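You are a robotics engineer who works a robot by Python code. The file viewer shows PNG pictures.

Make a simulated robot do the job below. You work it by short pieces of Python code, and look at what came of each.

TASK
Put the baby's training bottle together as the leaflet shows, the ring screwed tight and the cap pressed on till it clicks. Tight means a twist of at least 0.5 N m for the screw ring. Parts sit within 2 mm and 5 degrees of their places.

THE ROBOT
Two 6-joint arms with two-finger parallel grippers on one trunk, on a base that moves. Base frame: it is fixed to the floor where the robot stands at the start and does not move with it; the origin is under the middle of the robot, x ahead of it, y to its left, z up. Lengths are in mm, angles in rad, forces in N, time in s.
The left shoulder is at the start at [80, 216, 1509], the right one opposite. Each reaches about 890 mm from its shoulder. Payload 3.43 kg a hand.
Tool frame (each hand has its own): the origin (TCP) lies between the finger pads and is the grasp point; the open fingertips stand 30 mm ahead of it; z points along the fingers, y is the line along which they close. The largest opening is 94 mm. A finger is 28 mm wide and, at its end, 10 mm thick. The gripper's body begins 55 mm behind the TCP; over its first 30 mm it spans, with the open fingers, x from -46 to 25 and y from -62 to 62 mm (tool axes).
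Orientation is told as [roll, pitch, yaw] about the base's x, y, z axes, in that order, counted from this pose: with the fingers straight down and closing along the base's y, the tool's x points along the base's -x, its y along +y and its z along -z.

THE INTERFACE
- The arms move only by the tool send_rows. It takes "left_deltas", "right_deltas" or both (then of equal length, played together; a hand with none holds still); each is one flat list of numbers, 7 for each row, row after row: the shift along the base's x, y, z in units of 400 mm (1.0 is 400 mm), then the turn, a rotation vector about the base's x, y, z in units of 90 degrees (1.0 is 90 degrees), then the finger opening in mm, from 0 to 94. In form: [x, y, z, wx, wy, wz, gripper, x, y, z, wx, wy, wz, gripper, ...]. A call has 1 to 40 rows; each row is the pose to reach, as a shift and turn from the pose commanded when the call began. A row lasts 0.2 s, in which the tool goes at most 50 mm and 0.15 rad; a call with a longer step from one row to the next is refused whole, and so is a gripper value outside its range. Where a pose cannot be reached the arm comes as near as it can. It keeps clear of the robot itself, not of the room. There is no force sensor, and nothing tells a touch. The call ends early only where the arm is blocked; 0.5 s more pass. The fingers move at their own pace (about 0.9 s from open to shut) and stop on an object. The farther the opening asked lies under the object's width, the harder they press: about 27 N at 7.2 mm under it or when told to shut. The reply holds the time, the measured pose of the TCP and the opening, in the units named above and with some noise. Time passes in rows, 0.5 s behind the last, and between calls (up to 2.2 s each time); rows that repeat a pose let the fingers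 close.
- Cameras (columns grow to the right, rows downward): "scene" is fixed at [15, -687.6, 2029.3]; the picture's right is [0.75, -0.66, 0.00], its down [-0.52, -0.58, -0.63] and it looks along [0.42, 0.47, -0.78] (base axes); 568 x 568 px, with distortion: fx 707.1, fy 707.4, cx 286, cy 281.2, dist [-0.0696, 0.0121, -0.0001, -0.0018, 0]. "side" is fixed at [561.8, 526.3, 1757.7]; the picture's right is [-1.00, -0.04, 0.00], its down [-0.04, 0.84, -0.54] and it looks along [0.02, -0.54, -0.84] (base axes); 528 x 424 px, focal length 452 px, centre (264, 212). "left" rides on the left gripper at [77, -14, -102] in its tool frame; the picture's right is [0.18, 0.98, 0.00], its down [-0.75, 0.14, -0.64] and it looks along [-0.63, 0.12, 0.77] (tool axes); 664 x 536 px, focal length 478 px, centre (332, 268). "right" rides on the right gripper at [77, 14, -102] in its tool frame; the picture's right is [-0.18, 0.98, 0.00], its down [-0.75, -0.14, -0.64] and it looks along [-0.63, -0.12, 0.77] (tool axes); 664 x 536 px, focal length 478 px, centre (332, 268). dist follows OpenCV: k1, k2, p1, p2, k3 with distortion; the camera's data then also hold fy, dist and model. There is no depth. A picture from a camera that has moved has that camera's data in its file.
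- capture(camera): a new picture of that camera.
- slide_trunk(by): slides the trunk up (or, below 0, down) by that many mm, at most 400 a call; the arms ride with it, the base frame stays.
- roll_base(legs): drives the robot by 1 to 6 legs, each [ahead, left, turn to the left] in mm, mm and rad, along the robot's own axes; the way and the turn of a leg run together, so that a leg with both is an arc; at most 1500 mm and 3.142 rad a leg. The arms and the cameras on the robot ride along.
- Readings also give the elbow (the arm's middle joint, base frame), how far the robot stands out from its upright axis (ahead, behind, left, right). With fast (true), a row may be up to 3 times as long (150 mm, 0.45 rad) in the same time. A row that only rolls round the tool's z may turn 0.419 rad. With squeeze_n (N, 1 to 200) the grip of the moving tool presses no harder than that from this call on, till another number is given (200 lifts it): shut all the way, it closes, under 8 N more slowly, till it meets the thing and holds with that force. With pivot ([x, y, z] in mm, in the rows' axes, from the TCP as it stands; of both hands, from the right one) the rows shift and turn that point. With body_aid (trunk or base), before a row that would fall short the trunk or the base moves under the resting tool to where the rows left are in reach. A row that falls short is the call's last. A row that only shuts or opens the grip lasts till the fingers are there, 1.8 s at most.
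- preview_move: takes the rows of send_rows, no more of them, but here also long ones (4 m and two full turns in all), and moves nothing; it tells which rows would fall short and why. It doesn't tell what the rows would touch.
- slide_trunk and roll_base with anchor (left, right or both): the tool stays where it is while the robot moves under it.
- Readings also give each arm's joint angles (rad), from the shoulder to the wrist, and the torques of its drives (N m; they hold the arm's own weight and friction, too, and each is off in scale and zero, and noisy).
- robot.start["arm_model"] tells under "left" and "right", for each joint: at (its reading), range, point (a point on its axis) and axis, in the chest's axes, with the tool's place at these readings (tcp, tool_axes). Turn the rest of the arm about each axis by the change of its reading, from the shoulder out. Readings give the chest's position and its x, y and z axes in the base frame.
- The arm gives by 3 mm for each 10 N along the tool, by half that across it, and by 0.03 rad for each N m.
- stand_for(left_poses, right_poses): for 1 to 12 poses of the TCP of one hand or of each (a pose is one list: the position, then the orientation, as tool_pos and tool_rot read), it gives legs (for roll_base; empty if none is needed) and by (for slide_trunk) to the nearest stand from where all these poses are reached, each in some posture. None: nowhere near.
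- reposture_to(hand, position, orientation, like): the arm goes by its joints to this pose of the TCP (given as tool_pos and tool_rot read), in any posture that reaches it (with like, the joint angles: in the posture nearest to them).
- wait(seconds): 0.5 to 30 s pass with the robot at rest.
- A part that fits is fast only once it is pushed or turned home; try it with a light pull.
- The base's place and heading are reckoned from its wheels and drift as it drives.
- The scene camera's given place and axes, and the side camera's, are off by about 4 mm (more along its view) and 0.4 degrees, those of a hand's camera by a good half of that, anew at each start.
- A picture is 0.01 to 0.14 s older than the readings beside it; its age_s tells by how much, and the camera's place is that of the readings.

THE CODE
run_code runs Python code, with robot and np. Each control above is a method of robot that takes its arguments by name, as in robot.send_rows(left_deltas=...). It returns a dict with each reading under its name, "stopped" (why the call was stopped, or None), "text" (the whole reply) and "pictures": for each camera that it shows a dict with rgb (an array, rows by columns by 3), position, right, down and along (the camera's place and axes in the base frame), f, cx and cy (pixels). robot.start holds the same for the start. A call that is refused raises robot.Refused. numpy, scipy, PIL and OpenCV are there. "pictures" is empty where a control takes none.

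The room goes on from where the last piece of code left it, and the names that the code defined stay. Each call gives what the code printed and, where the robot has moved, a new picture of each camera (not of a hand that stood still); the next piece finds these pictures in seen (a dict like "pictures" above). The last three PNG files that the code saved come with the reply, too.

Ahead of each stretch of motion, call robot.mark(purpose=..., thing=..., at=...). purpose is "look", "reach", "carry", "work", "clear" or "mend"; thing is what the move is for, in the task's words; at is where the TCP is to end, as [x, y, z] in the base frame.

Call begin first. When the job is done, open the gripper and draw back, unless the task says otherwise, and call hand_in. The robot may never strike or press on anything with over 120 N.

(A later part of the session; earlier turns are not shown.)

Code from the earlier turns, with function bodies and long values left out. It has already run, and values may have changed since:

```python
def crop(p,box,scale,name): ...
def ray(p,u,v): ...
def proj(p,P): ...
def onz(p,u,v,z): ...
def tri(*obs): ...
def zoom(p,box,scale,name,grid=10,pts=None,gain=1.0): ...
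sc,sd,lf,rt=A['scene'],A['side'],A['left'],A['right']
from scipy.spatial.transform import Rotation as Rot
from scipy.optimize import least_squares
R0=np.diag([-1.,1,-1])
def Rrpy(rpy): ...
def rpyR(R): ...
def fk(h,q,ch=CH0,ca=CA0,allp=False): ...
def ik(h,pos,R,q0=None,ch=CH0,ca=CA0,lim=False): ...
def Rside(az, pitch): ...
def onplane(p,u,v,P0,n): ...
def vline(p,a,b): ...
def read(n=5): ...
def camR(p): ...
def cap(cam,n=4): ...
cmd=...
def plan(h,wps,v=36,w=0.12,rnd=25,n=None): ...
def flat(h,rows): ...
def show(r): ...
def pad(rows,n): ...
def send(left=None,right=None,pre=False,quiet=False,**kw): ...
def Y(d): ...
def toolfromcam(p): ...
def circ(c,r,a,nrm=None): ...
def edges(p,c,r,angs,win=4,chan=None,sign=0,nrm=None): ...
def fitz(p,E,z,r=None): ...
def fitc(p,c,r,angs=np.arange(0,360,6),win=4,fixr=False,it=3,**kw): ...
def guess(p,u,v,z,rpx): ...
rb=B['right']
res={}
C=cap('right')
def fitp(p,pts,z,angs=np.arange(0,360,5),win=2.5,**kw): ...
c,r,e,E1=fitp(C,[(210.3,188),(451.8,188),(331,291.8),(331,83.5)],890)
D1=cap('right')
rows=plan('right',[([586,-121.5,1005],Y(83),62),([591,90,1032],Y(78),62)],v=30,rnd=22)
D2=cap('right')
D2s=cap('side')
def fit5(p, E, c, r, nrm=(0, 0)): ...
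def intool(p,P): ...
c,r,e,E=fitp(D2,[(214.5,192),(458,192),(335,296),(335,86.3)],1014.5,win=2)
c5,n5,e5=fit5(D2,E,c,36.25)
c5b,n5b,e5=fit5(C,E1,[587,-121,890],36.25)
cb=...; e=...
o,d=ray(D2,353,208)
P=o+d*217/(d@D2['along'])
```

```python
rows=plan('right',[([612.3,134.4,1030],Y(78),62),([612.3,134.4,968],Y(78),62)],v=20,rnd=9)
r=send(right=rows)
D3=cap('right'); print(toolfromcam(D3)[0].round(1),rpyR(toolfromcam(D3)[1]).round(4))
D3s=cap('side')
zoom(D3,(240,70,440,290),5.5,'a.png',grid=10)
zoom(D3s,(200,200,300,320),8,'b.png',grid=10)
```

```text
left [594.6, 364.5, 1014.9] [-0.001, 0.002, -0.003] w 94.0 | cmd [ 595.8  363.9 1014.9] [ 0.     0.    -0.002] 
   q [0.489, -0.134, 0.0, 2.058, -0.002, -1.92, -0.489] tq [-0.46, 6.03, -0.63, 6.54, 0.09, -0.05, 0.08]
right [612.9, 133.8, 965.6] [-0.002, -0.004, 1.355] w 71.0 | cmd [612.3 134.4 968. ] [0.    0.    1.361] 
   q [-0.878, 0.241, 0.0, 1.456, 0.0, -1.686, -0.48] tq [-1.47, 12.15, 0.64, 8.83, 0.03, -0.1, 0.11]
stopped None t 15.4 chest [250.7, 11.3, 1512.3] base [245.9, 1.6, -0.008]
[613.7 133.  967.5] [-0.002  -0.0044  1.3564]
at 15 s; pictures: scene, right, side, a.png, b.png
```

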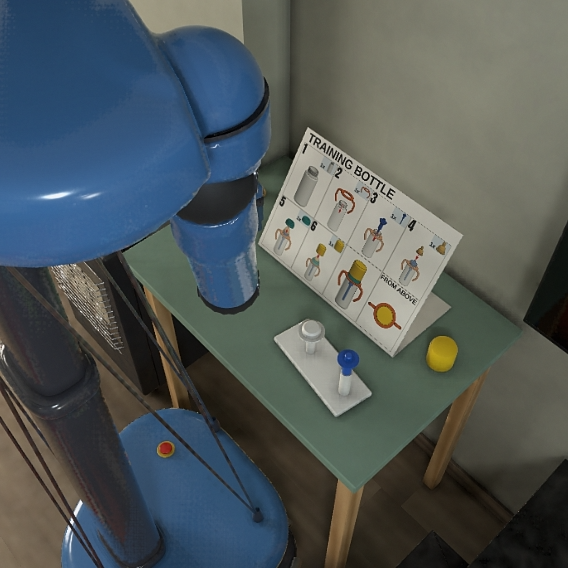

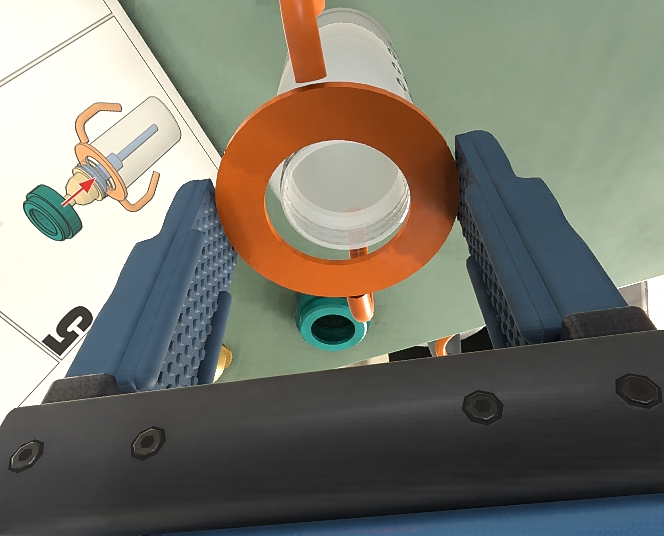

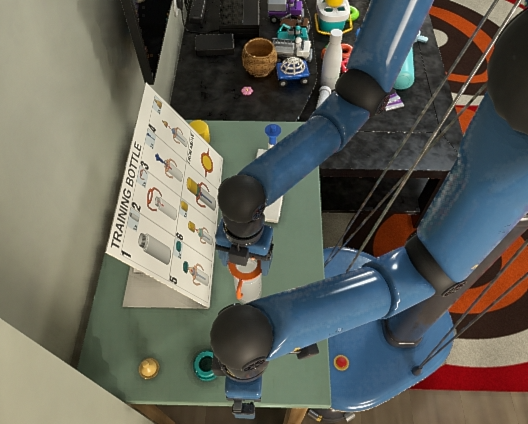

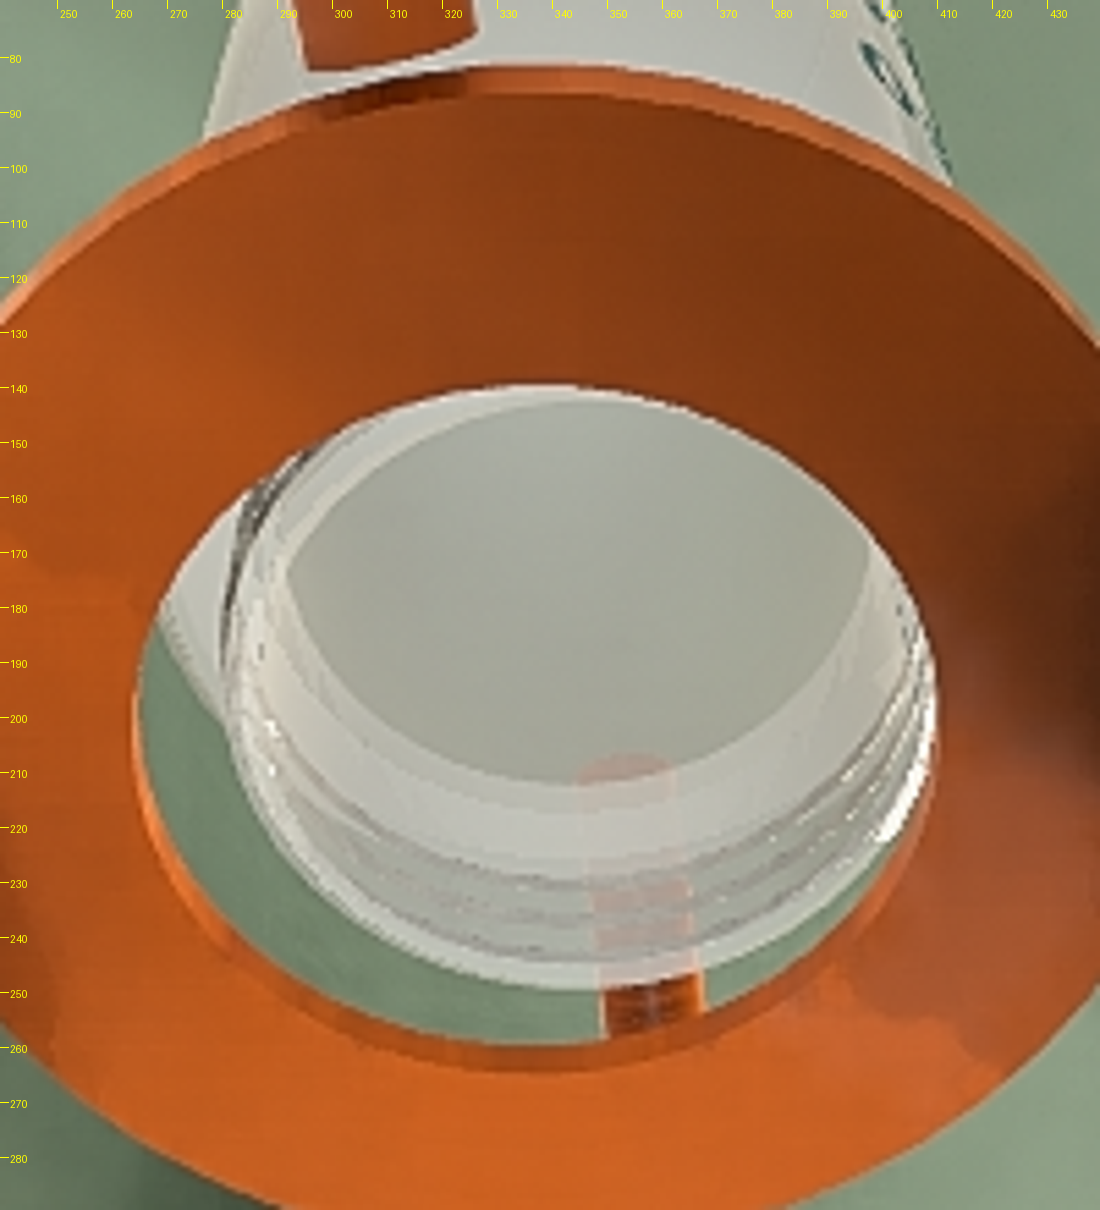

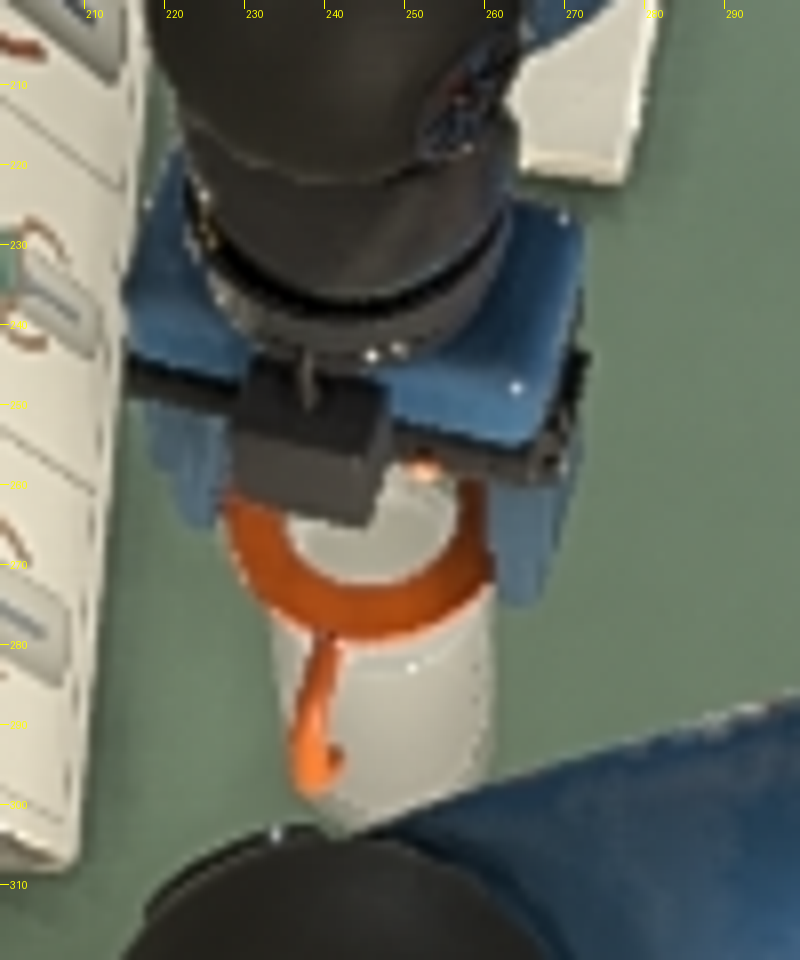

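```python
z=937
_,_,_,Eo3=fitp(D3,[(282,205),(300,233),(345,249.5),(385,238),(405,217)],z,angs=np.r_[np.arange(-15,75,3),np.arange(95,135,3)],win=2)
_,_,_,Eo2=fitp(D2,[(287.3,208),(372.3,203),(329,242.5),(329,170)],z,angs=np.r_[np.arange(-15,90,4)],win=1.5)
_,_,_,Eo2n=fitp(D2,[(287.3,208),(372.3,203),(329,242.5),(329,170)],z,angs=np.r_[np.arange(-15,90,4),np.arange(205,295,4)],win=1.5)
ci,ri,e,Ei3=fitp(D3,[(291.5,172),(315,149.5),(345,142.5),(345,244.5),(310,233)],z,angs=np.r_[np.arange(20,75,3),np.arange(95,115,3),np.arange(255,310,3)],win=1.5)
ci2,ri2,e,Ei2=fitp(D2,[(295,192),(329,174),(364,192),(329,239)],z,angs=np.r_[np.arange(20,90,4),np.arange(195,305,4)],win=1.5)
for z in [933,935,937,939,941]:
    print(z,*[ (np.round(fitz(p,E,z)[0][:2],2).tolist(),round(float(fitz(p,E,z)[1]),2)) for p,E in [(D2,Eo2n),(D3,Eo3),(D2,Ei2),(D3,Ei3)]])
c,r,e,E=fitp(D3,[(214.5,192),(458,192),(335,296),(335,86.3)],948,win=2)
c5,n5,e5=fit5(D3,E,c,36.25); print('ring',c5.round(2),np.degrees(n5).round(2),e5,'tool',intool(D3,c5).round(2))
zoom(D3,(260,120,430,270),7,'a.png',grid=10,pts=np.vstack([Eo3,Ei3]))
zoom(D2,(265,135,395,255),9,'b.png',grid=10,pts=np.vstack([Eo2n,Ei2]))
```

```text
933 ([612.11, 139.08], 21.35) ([612.19, 140.06], 21.75) ([611.98, 139.09], 19.43) ([612.21, 140.1], 19.71)
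935 ([611.61, 137.89], 21.14) ([611.77, 138.89], 21.43) ([611.48, 137.9], 19.24) ([611.78, 138.93], 19.42)
937 ([611.1, 136.7], 20.93) ([611.34, 137.72], 21.11) ([610.98, 136.71], 19.05) ([611.36, 137.76], 19.13)
939 ([610.6, 135.51], 20.71) ([610.92, 136.55], 20.79) ([610.47, 135.53], 18.85) ([610.93, 136.59], 18.84)
941 ([610.1, 134.32], 20.5) ([610.49, 135.38], 20.47) ([609.97, 134.34], 18.66) ([610.51, 135.41], 18.55)
ring [612.82 133.8  948.02] [ 0.42 -0.42] 0.036001241252591853 tool [-0.47  1.01 19.44]
at 15 s; pictures: a.png, b.png
```

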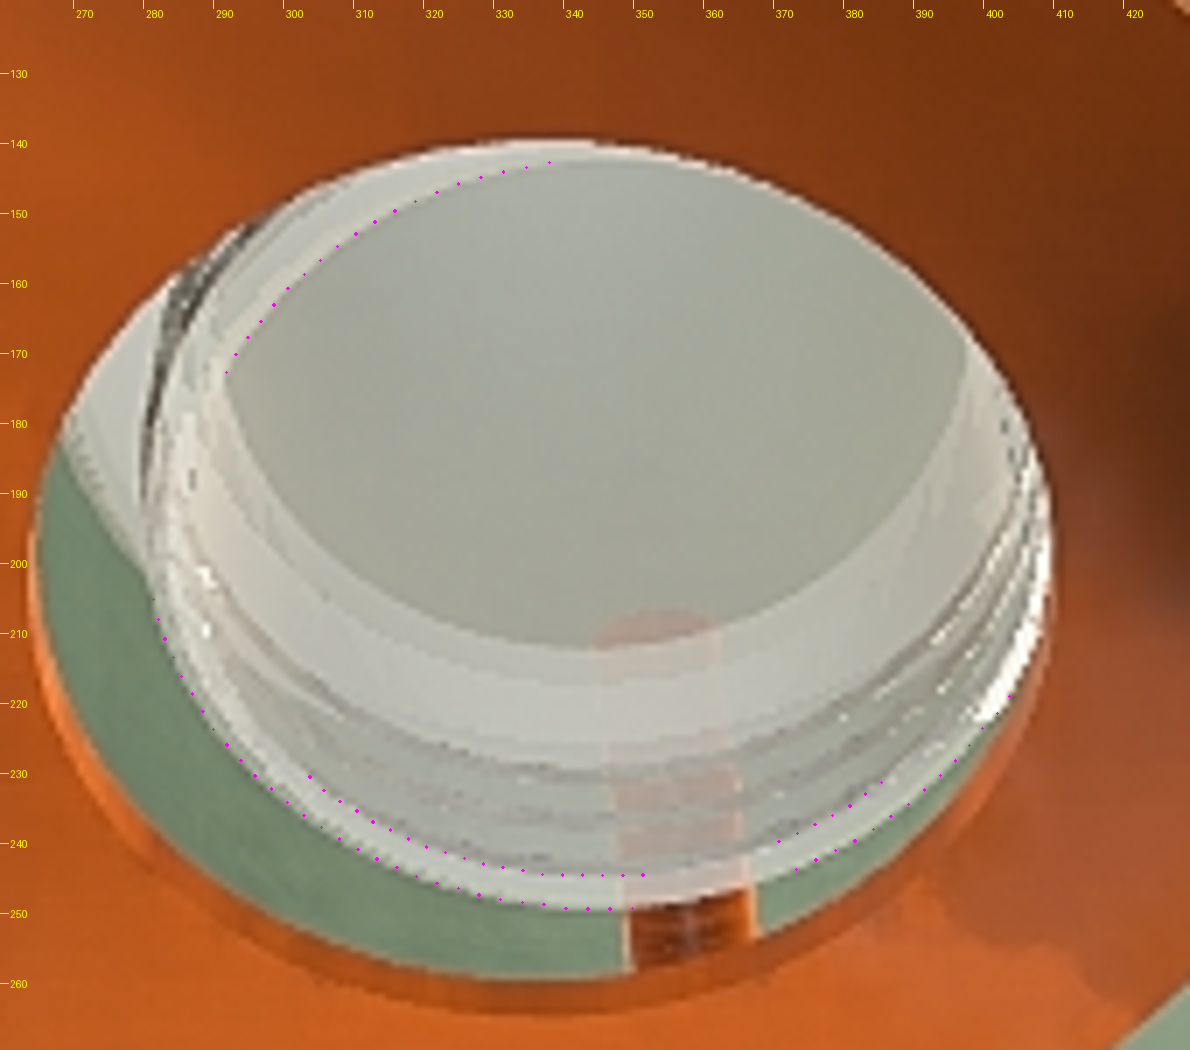

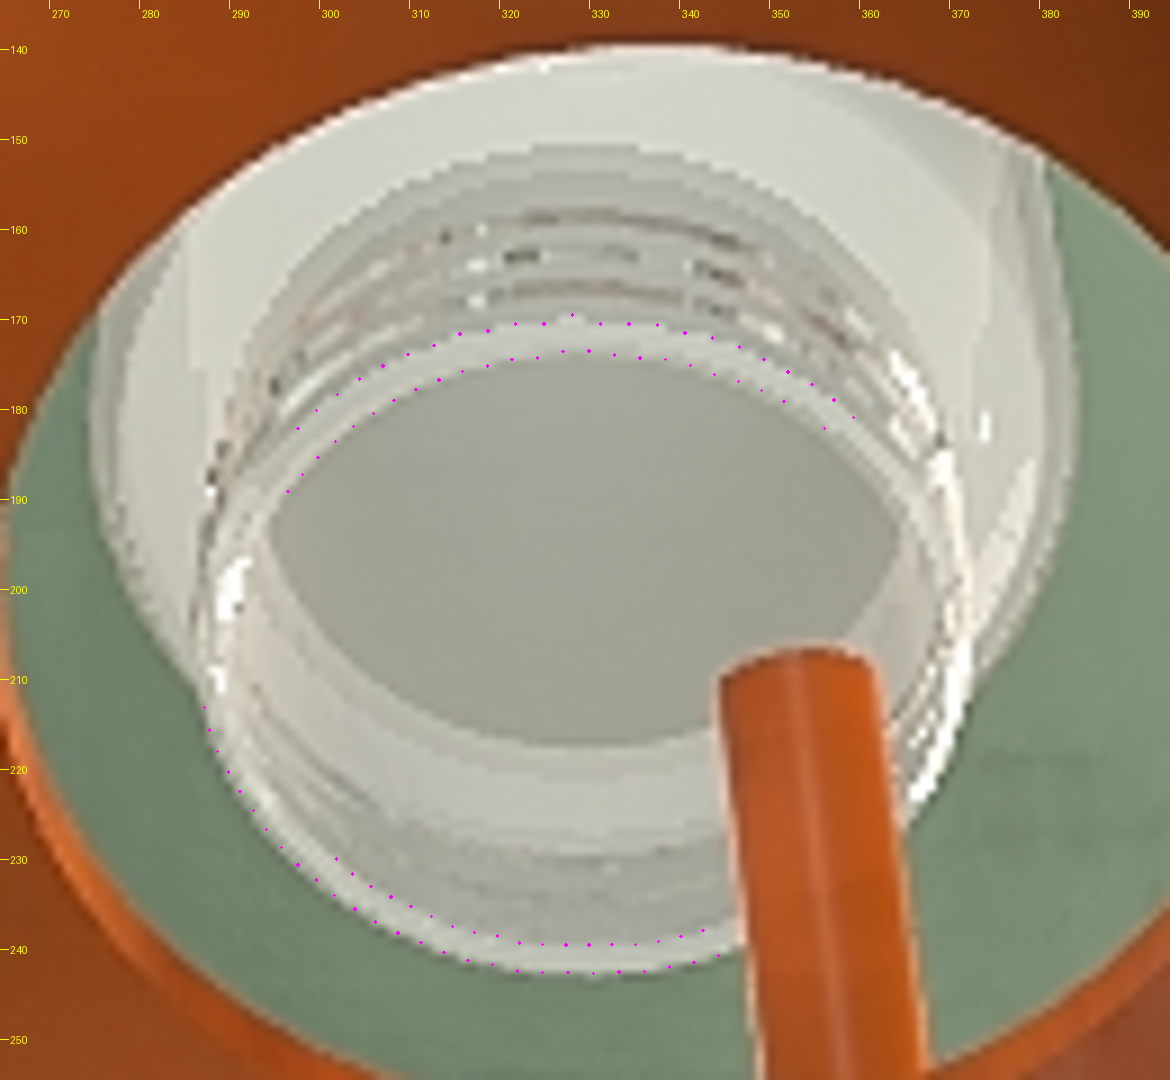

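```python
p0=cmd['right'][0]
rows=[(p0+[-1.4,1.7,-1.2],Y(78),62),(p0+[-2.0,2.4,-3.0],Y(78),62)]
r=send(right=rows)
D4=cap('right'); print(toolfromcam(D4)[0].round(1),rpyR(toolfromcam(D4)[1]).round(4))
c,r_,e,E=fitp(D4,[(214.5,192),(458,192),(335,296),(335,86.3)],945,win=2)
c5,n5,e5=fit5(D4,E,c,36.25); print('ring',c5.round(2),np.degrees(n5).round(2),e5,'tool',intool(D4,c5).round(2))
zoom(D4,(250,120,430,280),6.5,'a.png',grid=10)
print('neck base',onplane(D2,329,150.5,np.array([610.6,135.3,0])-20.6*np.array([.39,.92,0]),[.39,.92,0]))
```

```text
left [594.6, 364.7, 1014.9] [-0.001, 0.002, -0.003] w 94.0 | cmd [ 595.8  363.9 1014.9] [ 0.     0.    -0.002] 
   q [0.489, -0.134, 0.0, 2.058, -0.002, -1.92, -0.489] tq [-0.49, 5.55, -0.7, 6.54, 0.07, -0.06, 0.04]
right [611.2, 138.0, 963.5] [-0.002, -0.004, 1.355] w 71.0 | cmd [610.3 136.8 965. ] [0.    0.    1.361] 
   q [-0.887, 0.244, 0.0, 1.443, 0.0, -1.677, -0.471] tq [-1.12, 12.56, 0.07, 9.1, 0.07, 0.04, -0.03]
stopped None t 16.0 chest [250.7, 11.5, 1512.3] base [245.9, 1.6, -0.008]
[611.  135.1 964.4] [-0.0026 -0.002   1.3564]
ring [610.14 135.81 944.94] [ 0.28 -0.42] 0.03461324134023869 tool [-0.47  1.01 19.45]
neck base [602.87215599 116.21821648 919.42756991]
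at 16 s; pictures: scene, right, side, a.png
```

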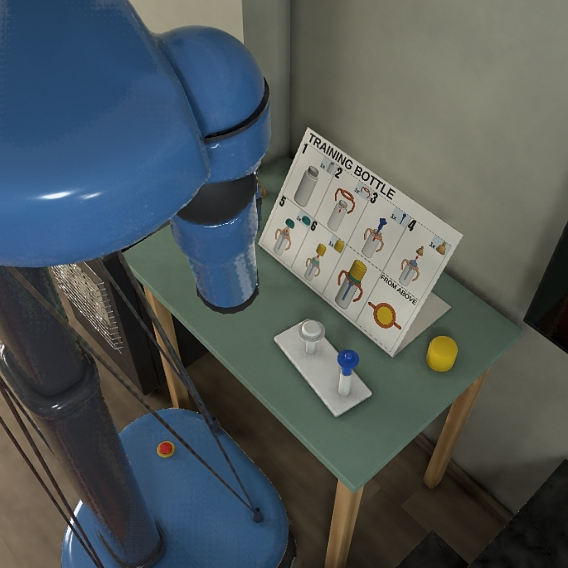

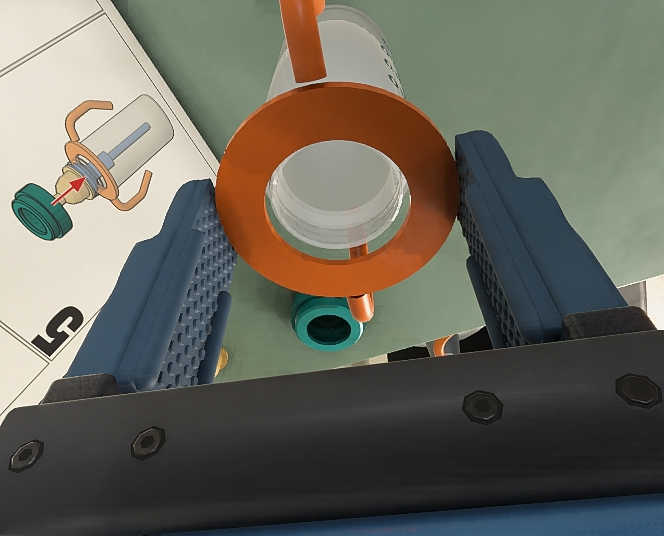

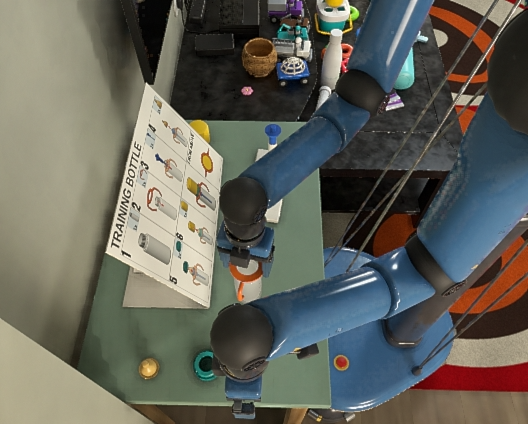

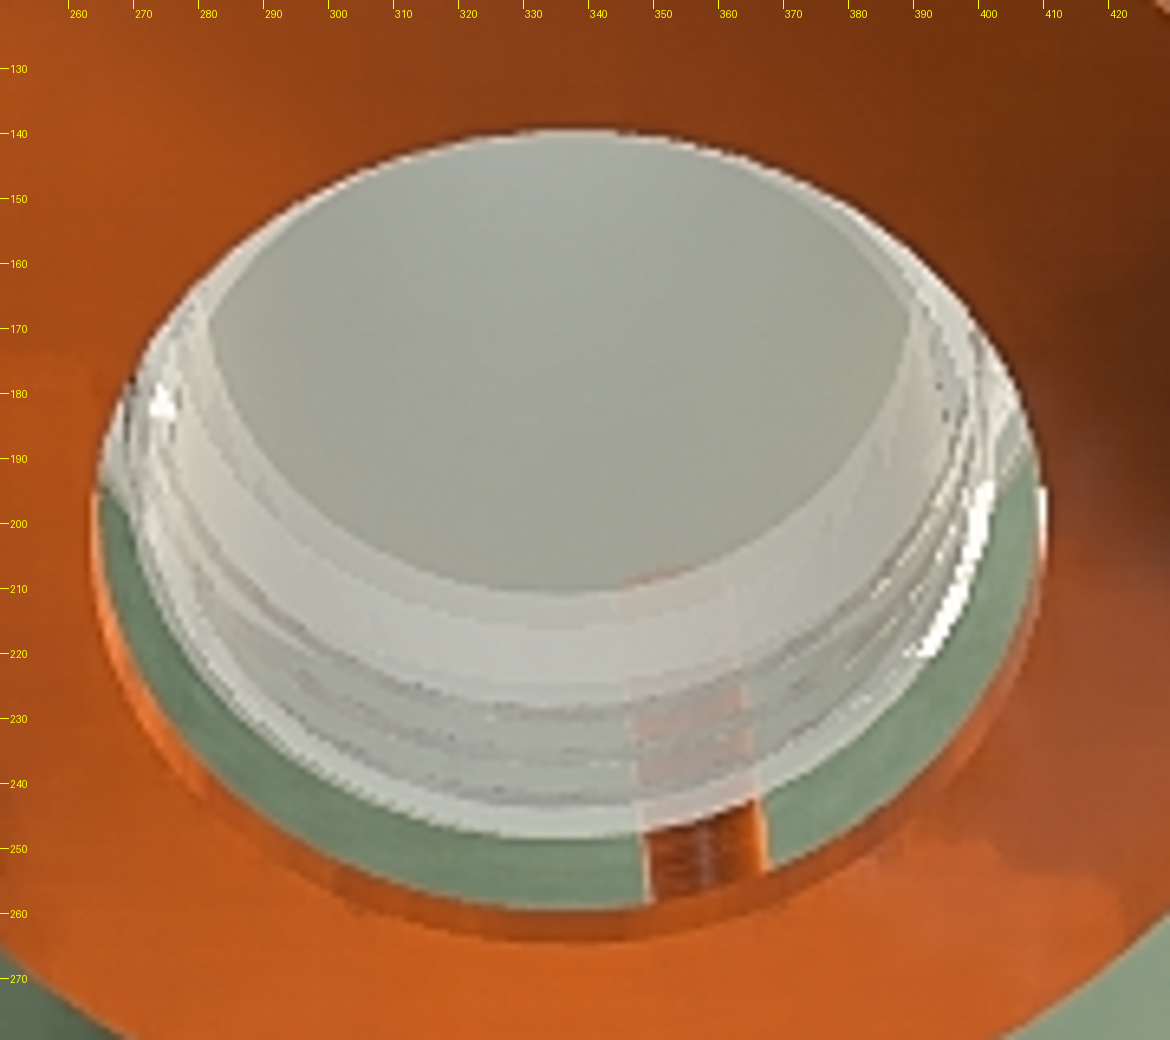

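```python
_,_,_,Eo4=fitp(D4,[(271,203),(290,232),(335,248.5),(375,237),(398,210)],940,angs=np.r_[np.arange(-15,75,3),np.arange(95,150,3)],win=2)
_,_,_,Ei4=fitp(D4,[(281.5,170),(335,140.5),(389.5,168),(335,243.5),(300,233)],940,angs=np.r_[np.arange(20,75,3),np.arange(95,115,3),np.arange(195,300,3)],win=1.5)
for z in [938,939,940,941]:
    print(z,*[ (np.round(fitz(p,E,z)[0][:2],2).tolist(),round(float(fitz(p,E,z)[1]),2)) for p,E in [(D4,Eo4),(D4,Ei4)]])
_,_,_,Eh=fitp(D4,[(263.3,200),(410.5,200),(337,139.3),(337,264.3)],945,angs=np.arange(0,360,5),win=1.5); print(fitz(D4,Eh,944.94))
```

```text
938 ([610.44, 135.56], 20.72) ([610.5, 135.54], 18.78)
939 ([610.21, 134.99], 20.56) ([610.26, 134.97], 18.63)
940 ([609.97, 134.42], 20.39) ([610.03, 134.4], 18.49)
941 ([609.74, 133.86], 20.23) ([609.8, 133.84], 18.34)
(array([610.17688563, 135.79198828, 944.94      ]), np.float64(22.02929104944703), np.float64(0.023547403036939585))
at 16 s; pictures: none, as the robot has not moved
```

```python
robot.mark(purpose='carry',thing='handle ring',at=[610,136,942])
r=send(right=plan('right',[([610.3,136.5,942],Y(78),62)],v=7))
D5=cap('right'); print(toolfromcam(D5)[0].round(1),rpyR(toolfromcam(D5)[1]).round(4))
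c,r_,e,E=fitp(D5,[(214.5,192),(458,192),(335,296),(335,86.3)],922,angs=np.r_[np.arange(-20,60,4),np.arange(90,350,4)],win=3)
c5,n5,e5=fit5(D5,E,c,36.25); print('ring',c5.round(2),np.degrees(n5).round(2),e5,'tool',intool(D5,c5).round(2))
zoom(D5,(200,60,470,330),4,'a.png',grid=20)
```

```text
left [594.5, 364.5, 1015.0] [-0.001, 0.002, -0.003] w 94.0 | cmd [ 595.8  363.9 1014.9] [ 0.     0.    -0.002] 
   q [0.489, -0.134, 0.0, 2.058, -0.002, -1.92, -0.489] tq [-0.44, 6.05, -0.7, 6.5, 0.11, -0.05, 0.02]
right [611.2, 135.4, 941.4] [-0.002, -0.004, 1.357] w 71.0 | cmd [610.3 136.5 942. ] [0.    0.    1.361] 
   q [-0.883, 0.246, 0.0, 1.375, 0.0, -1.611, -0.476] tq [-1.05, 12.33, 0.14, 8.33, 0.06, -0.01, 0.12]
stopped None t 17.3 chest [250.6, 11.4, 1512.3] base [245.9, 1.6, -0.008]
[611.4 133.2 943.1] [-0.0025 -0.002   1.3567]
ring [610.58 133.84 923.63] [ 2.45 -0.8 ] 0.03249605340126749 tool [-0.39  1.02 19.46]
at 17 s; pictures: scene, right, side, a.png
```

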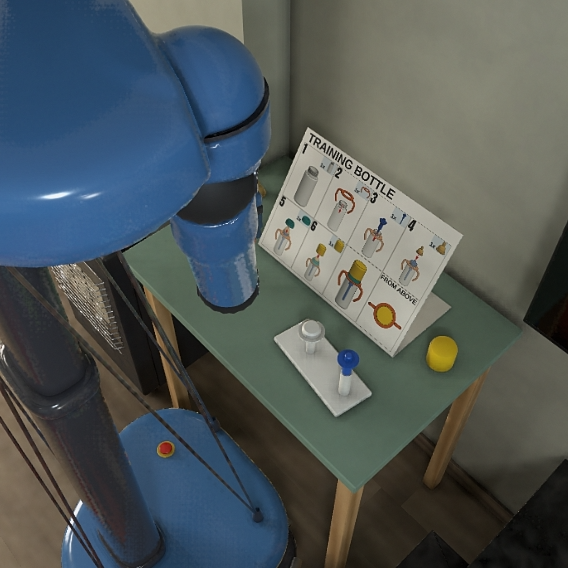

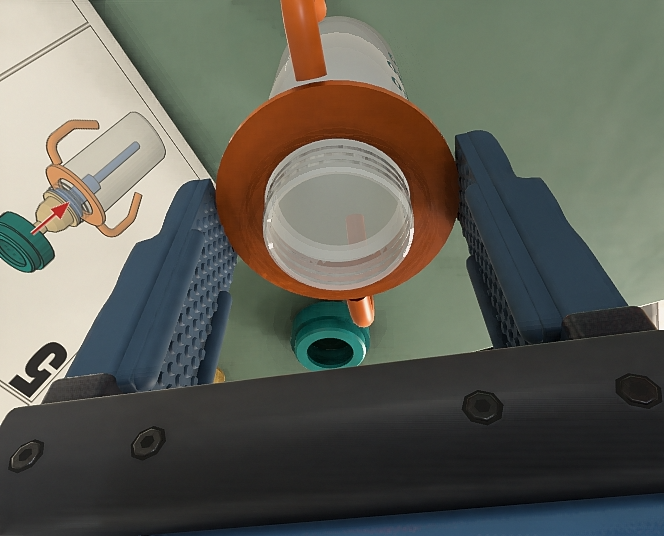

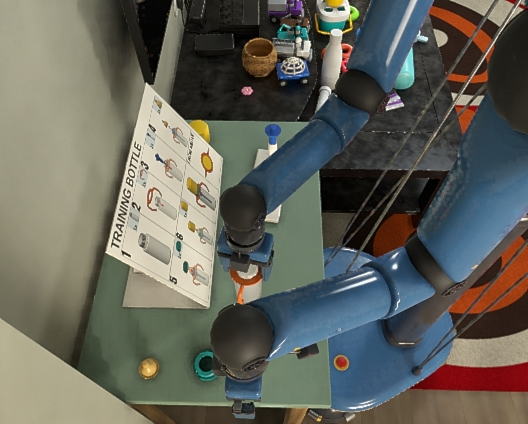

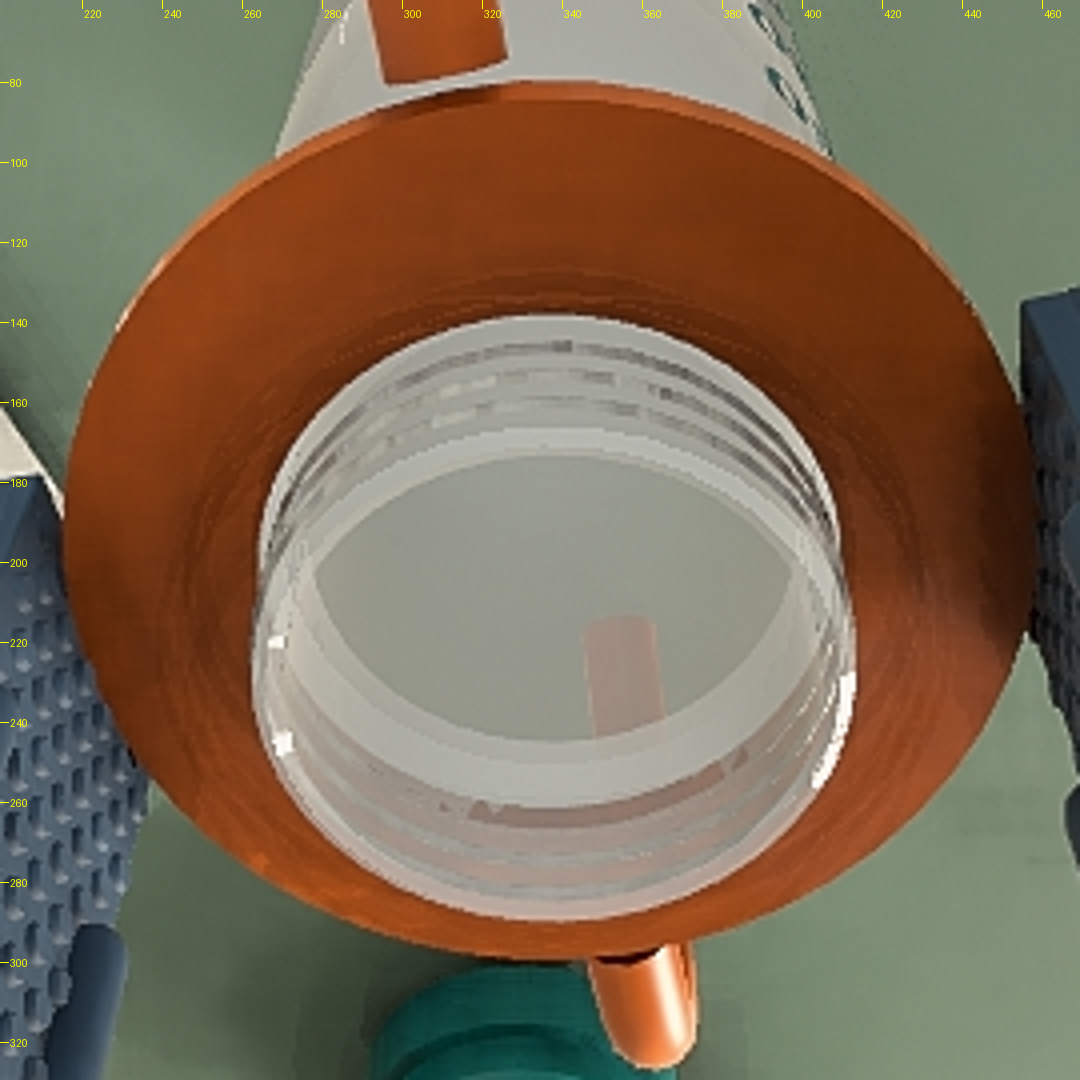

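```python
c,r_,e,Eo5=fitp(D5,[(262.7,232),(413.5,225),(337,289.5),(337,166.5)],939,angs=np.r_[np.arange(-15,150,4),np.arange(205,295,4)],win=2)
print(c,r_,e); cc,nn,ee=fit5(D5,Eo5,c,20.62); print('rim',cc.round(2),np.degrees(nn).round(2),ee)
cc4,nn,ee=fit5(D4,np.vstack([Ei4]),[610.3,135.3,938.5],18.7); print('rim before',cc4.round(2),np.degrees(nn).round(2),ee)
for p in [D3,D4,D5]:
    zoom(p,(265,0,420,110),5,'abc'[[id(x) for x in (D3,D4,D5)].index(id(p))]+'.png',grid=10,pts=proj(p,circ([610.4,135.4,810],27.5,np.arange(150,350,8))))
```

```text
[609.86757002 132.48664406 939.        ] 20.63964408989143 0.046741481686325415
rim [609.99 132.68 938.66] [0.58 0.08] 0.0238231281190302
rim before [610.35 135.2  938.63] [-0.14 -0.04] 0.04589146232476082
at 17 s; pictures: a.png, b.png, c.png
```

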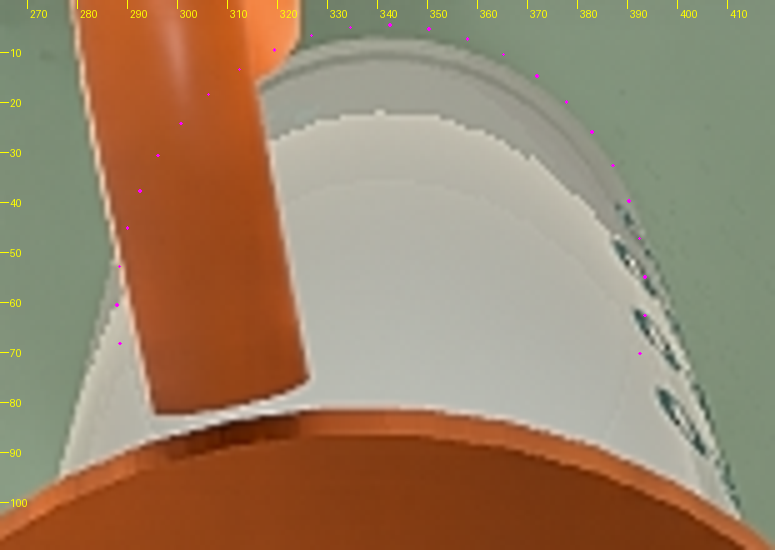

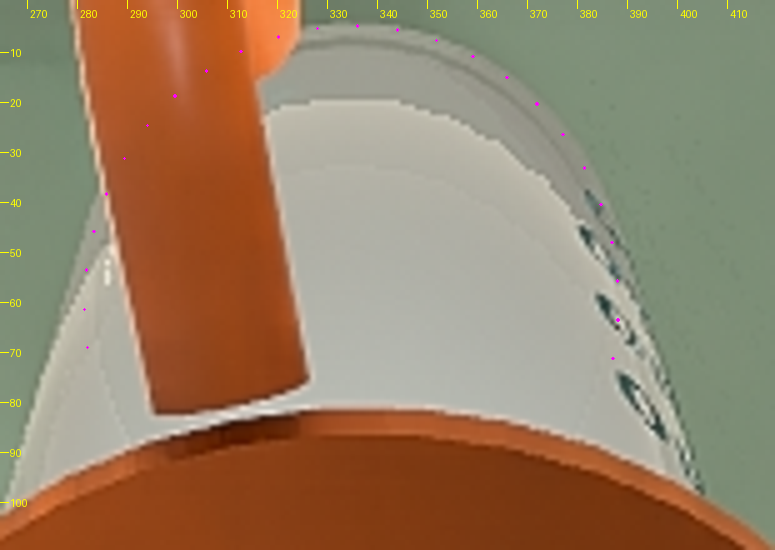

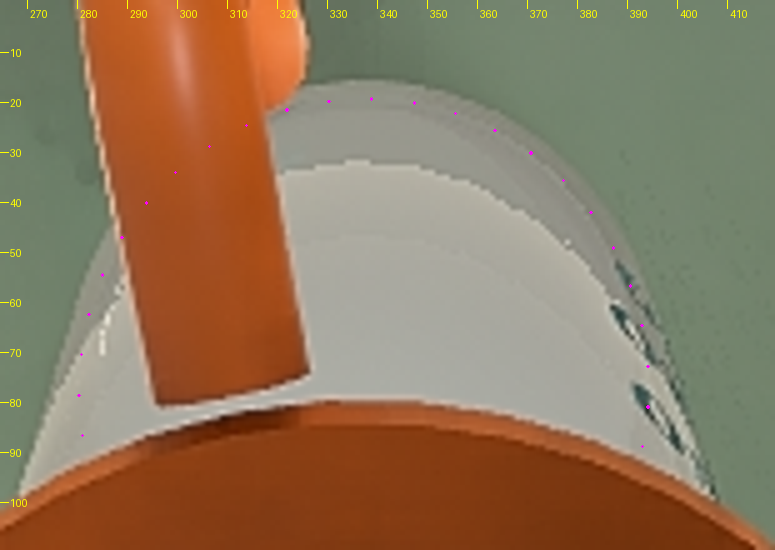

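```python
def YT(yaw,tilt):  # fingers lean away from the camera side by tilt degrees
    return Rot.from_euler('z',yaw,degrees=True).as_matrix()@Rot.from_euler('y',-tilt,degrees=True).as_matrix()@R0
print(YT(0,6)[:,2])
robot.mark(purpose='clear',thing='handle ring',at=[610,136,990])
p0=cmd['right'][0]
r=send(right=[(p0+[0,-.5,-1.2],Y(78),62),(p0+[0,-.5,-1.2],Y(78),88)],quiet=True)
D6=cap('right')
robot.mark(purpose='reach',thing='straw',at=[571,-235,968])
rows=plan('right',[([610,130,1000],Y(78),88),([569,-230,1005],YT(0,6),52),([568.5,-235.5,968],YT(0,6),52)],v=34,rnd=22)
r=send(right=rows)
F1=cap('right'); print(toolfromcam(F1)[0].round(1),rpyR(toolfromcam(F1)[1]).round(4))
F1s=cap('side')
zoom(D6,(200,60,470,330),4,'a.png',grid=20)
zoom(F1,(220,60,460,300),4.5,'b.png',grid=20)
zoom(F1s,(210,220,290,320),10,'c.png',grid=10)
```

```text
[ 0.10452846  0.         -0.9945219 ]
left [594.6, 364.6, 1015.0] [-0.001, 0.002, -0.003] w 94.0 | cmd [ 595.8  363.9 1014.9] [ 0.     0.    -0.002] 
   q [0.489, -0.134, 0.0, 2.058, -0.002, -1.92, -0.489] tq [-0.52, 6.05, -0.56, 6.7, 0.04, -0.02, 0.03]
right [567.7, -235.2, 967.4] [-0.003, -0.108, -0.003] w 52.0 | cmd [ 568.5 -235.5  968. ] [ 0.    -0.105  0.   ] 
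   q [0.126, -0.384, 0.0, 2.096, 0.019, -1.602, -0.122] tq [-0.22, 1.72, 0.73, 9.05, 0.06, 0.03, 0.04]
stopped None t 21.7 chest [250.5, 11.3, 1512.3] base [245.9, 1.6, -0.008]
[ 567.9 -234.7  967.7] [-0.0029 -0.1078 -0.0025]
at 22 s; pictures: scene, right, side, a.png, b.png, c.png
```

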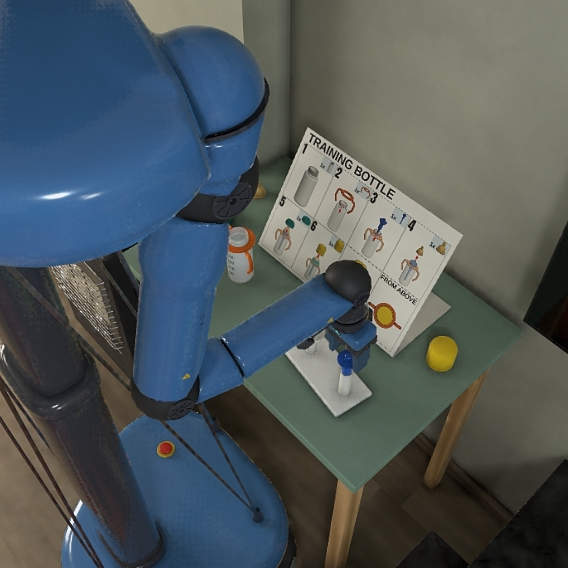

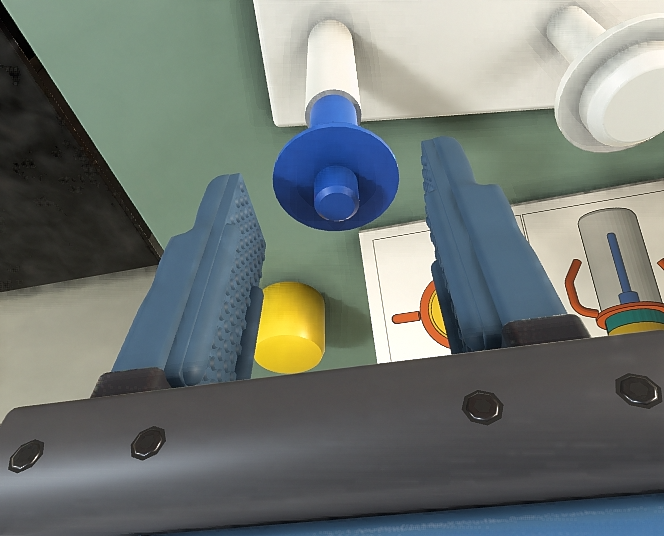

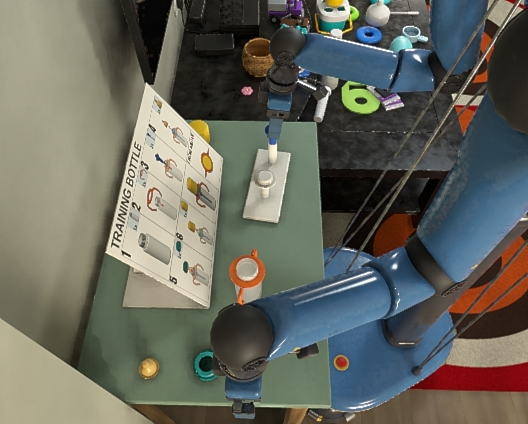

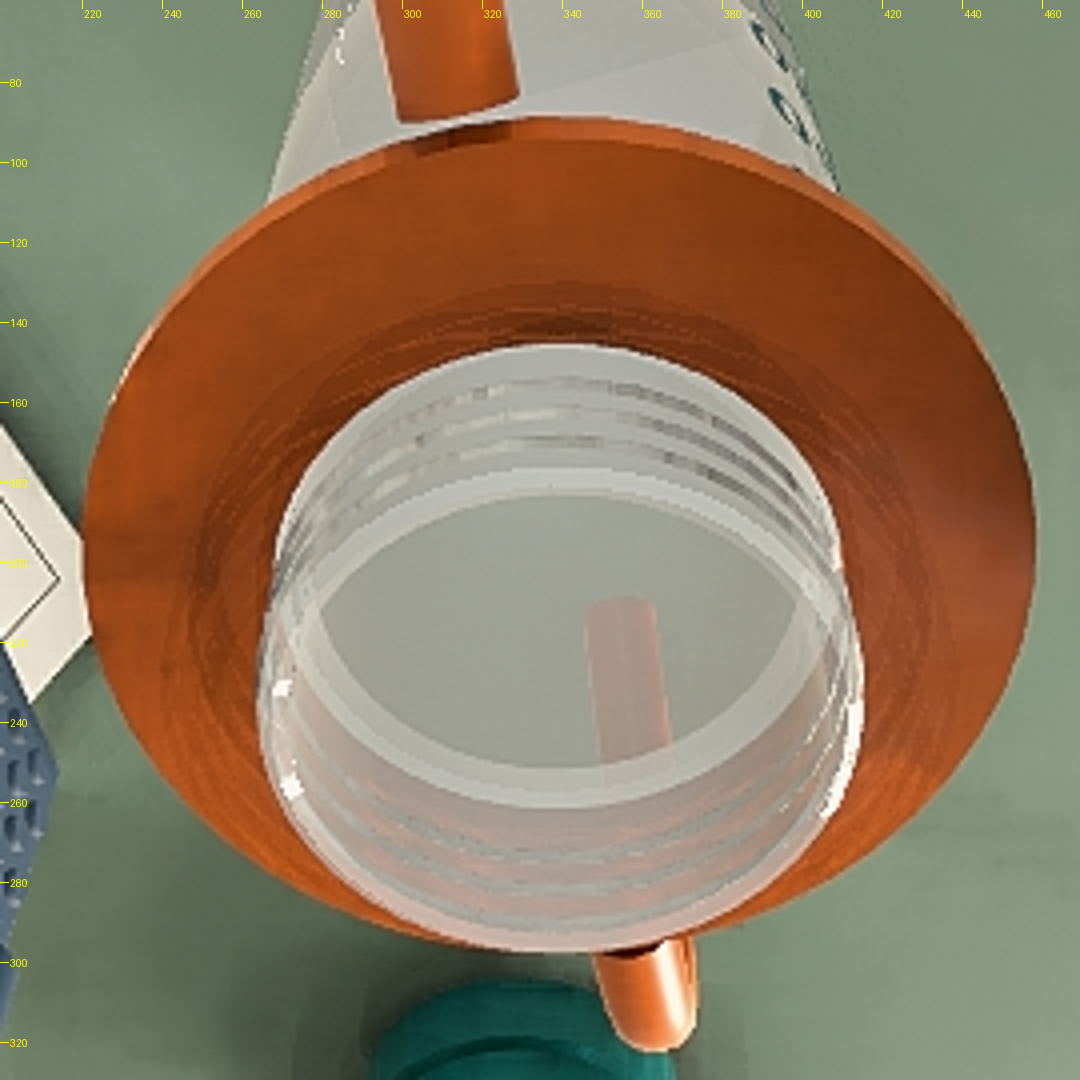

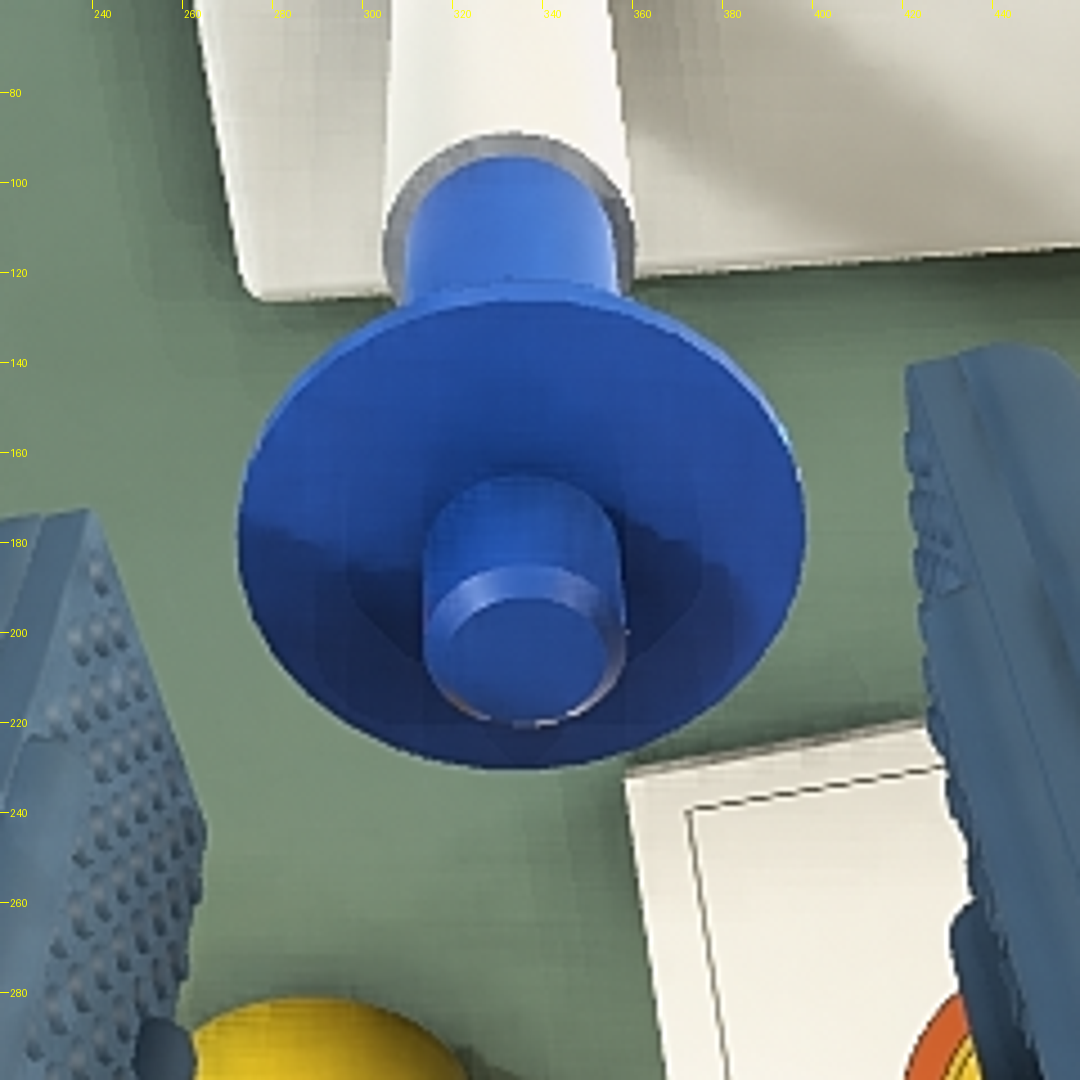

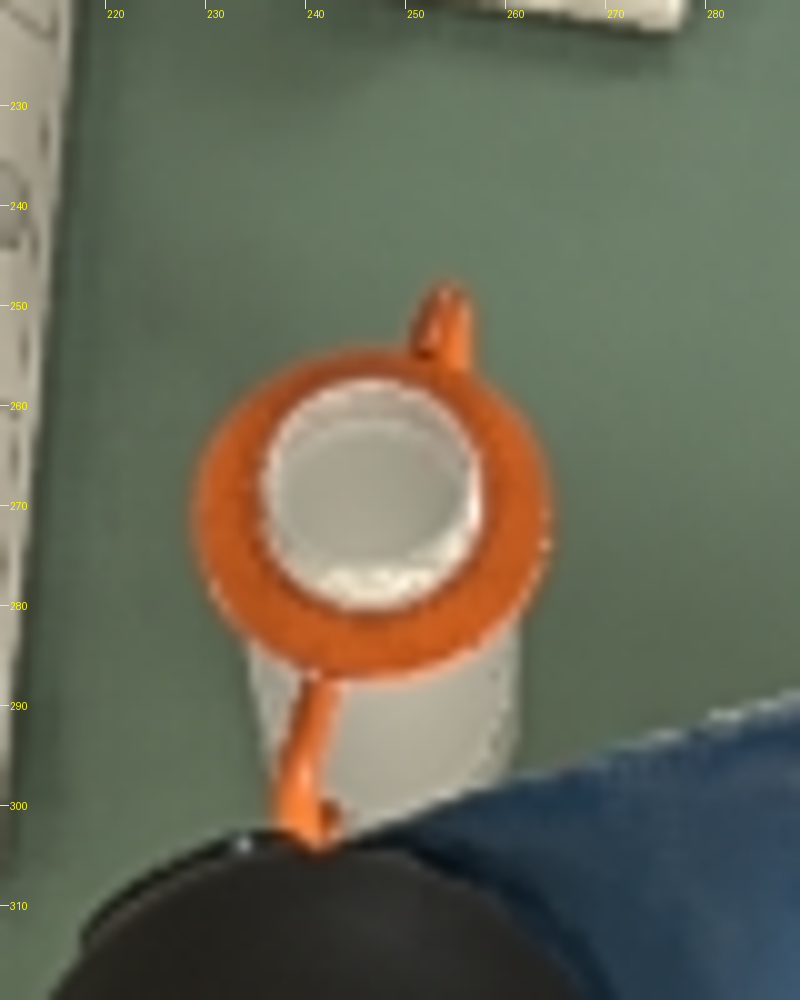

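```python
c,r_,e,Eo6=fitp(D6,[(264,238),(415.5,232),(338,297.5),(338,176)],939,angs=np.r_[np.arange(-15,45,4),np.arange(100,150,4),np.arange(205,295,4)],win=2)
cc,nn,ee=fit5(D6,Eo6,c,20.62); print('rim',cc.round(2),np.degrees(nn).round(2),ee)
c,r_,e,E=fitp(D6,[(220,200),(458.5,195),(270,277),(338,94)],921,angs=np.r_[np.arange(-20,45,4),np.arange(100,350,4)],win=2)
c5,n5,e5=fit5(D6,E,c,36.25); print('ring',c5.round(2),np.degrees(n5).round(2),e5)
c,r_,e,Ed=fitp(F1,[(272.2,179),(398.4,176),(335,230.6),(335,126)],934,win=2); print(c,r_,e)
_,_,_,Ed0=fitc(rb,[571,-235.3,934],20.5,angs=np.arange(-30,200,4),win=2)
_,_,_,Ek=fitp(F1,[(319,205),(354.5,204),(336.5,192.2),(337,219.5)],946,angs=np.arange(60,290,6),win=1.5)
for z in [932,934,936,938]:
    print(z,*[ (np.round(fitz(p,E,z)[0][:2],2).tolist(),round(float(fitz(p,E,z)[1]),2)) for p,E in [(rb,Ed0),(F1,Ed)]], '| knob',z+12,*[ (np.round(fitz(p,E,z+12)[0][:2],2).tolist(),round(float(fitz(p,E,z+12)[1]),2)) for p,E in [(rb,res['knob'][2]),(F1,Ek)]])
cc,nn,ee=fit5(F1,Ed,c,20.4); print('disc',cc.round(2),np.degrees(nn).round(2),ee,intool(F1,cc))
zoom(F1,(540,190,664,350),7,'a.png',grid=10)
zoom(F1,(240,270,340,385),9,'b.png',grid=10)
```

```text
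rim [610.39 135.98 940.49] [0.18 0.13] 0.024374057111572256
ring [611.21 138.29 921.43] [ 0.34 -0.21] 0.027225450392158734
[ 571.72173118 -234.1914632   934.        ] 20.365987256791524 0.030345216271637554
932 ([571.1, -234.55], 20.66) ([573.16, -234.41], 20.69) | knob 944 ([571.11, -234.52], 5.55) ([573.27, -234.37], 5.55)
934 ([571.02, -235.19], 20.43) ([571.72, -234.19], 20.37) | knob 946 ([571.01, -235.21], 5.48) ([571.68, -234.13], 5.46)
936 ([570.93, -235.83], 20.2) ([570.28, -233.97], 20.04) | knob 948 ([570.92, -235.9], 5.41) ([570.09, -233.88], 5.36)
938 ([570.84, -236.48], 19.96) ([568.84, -233.75], 19.72) | knob 950 ([570.83, -236.59], 5.35) ([568.5, -233.64], 5.27)
disc [ 571.97 -234.22  933.65] [-0.07 -0.16] 0.027075277390508745 [-0.38539993  0.6009938  34.31495314]
at 22 s; pictures: a.png, b.png
```

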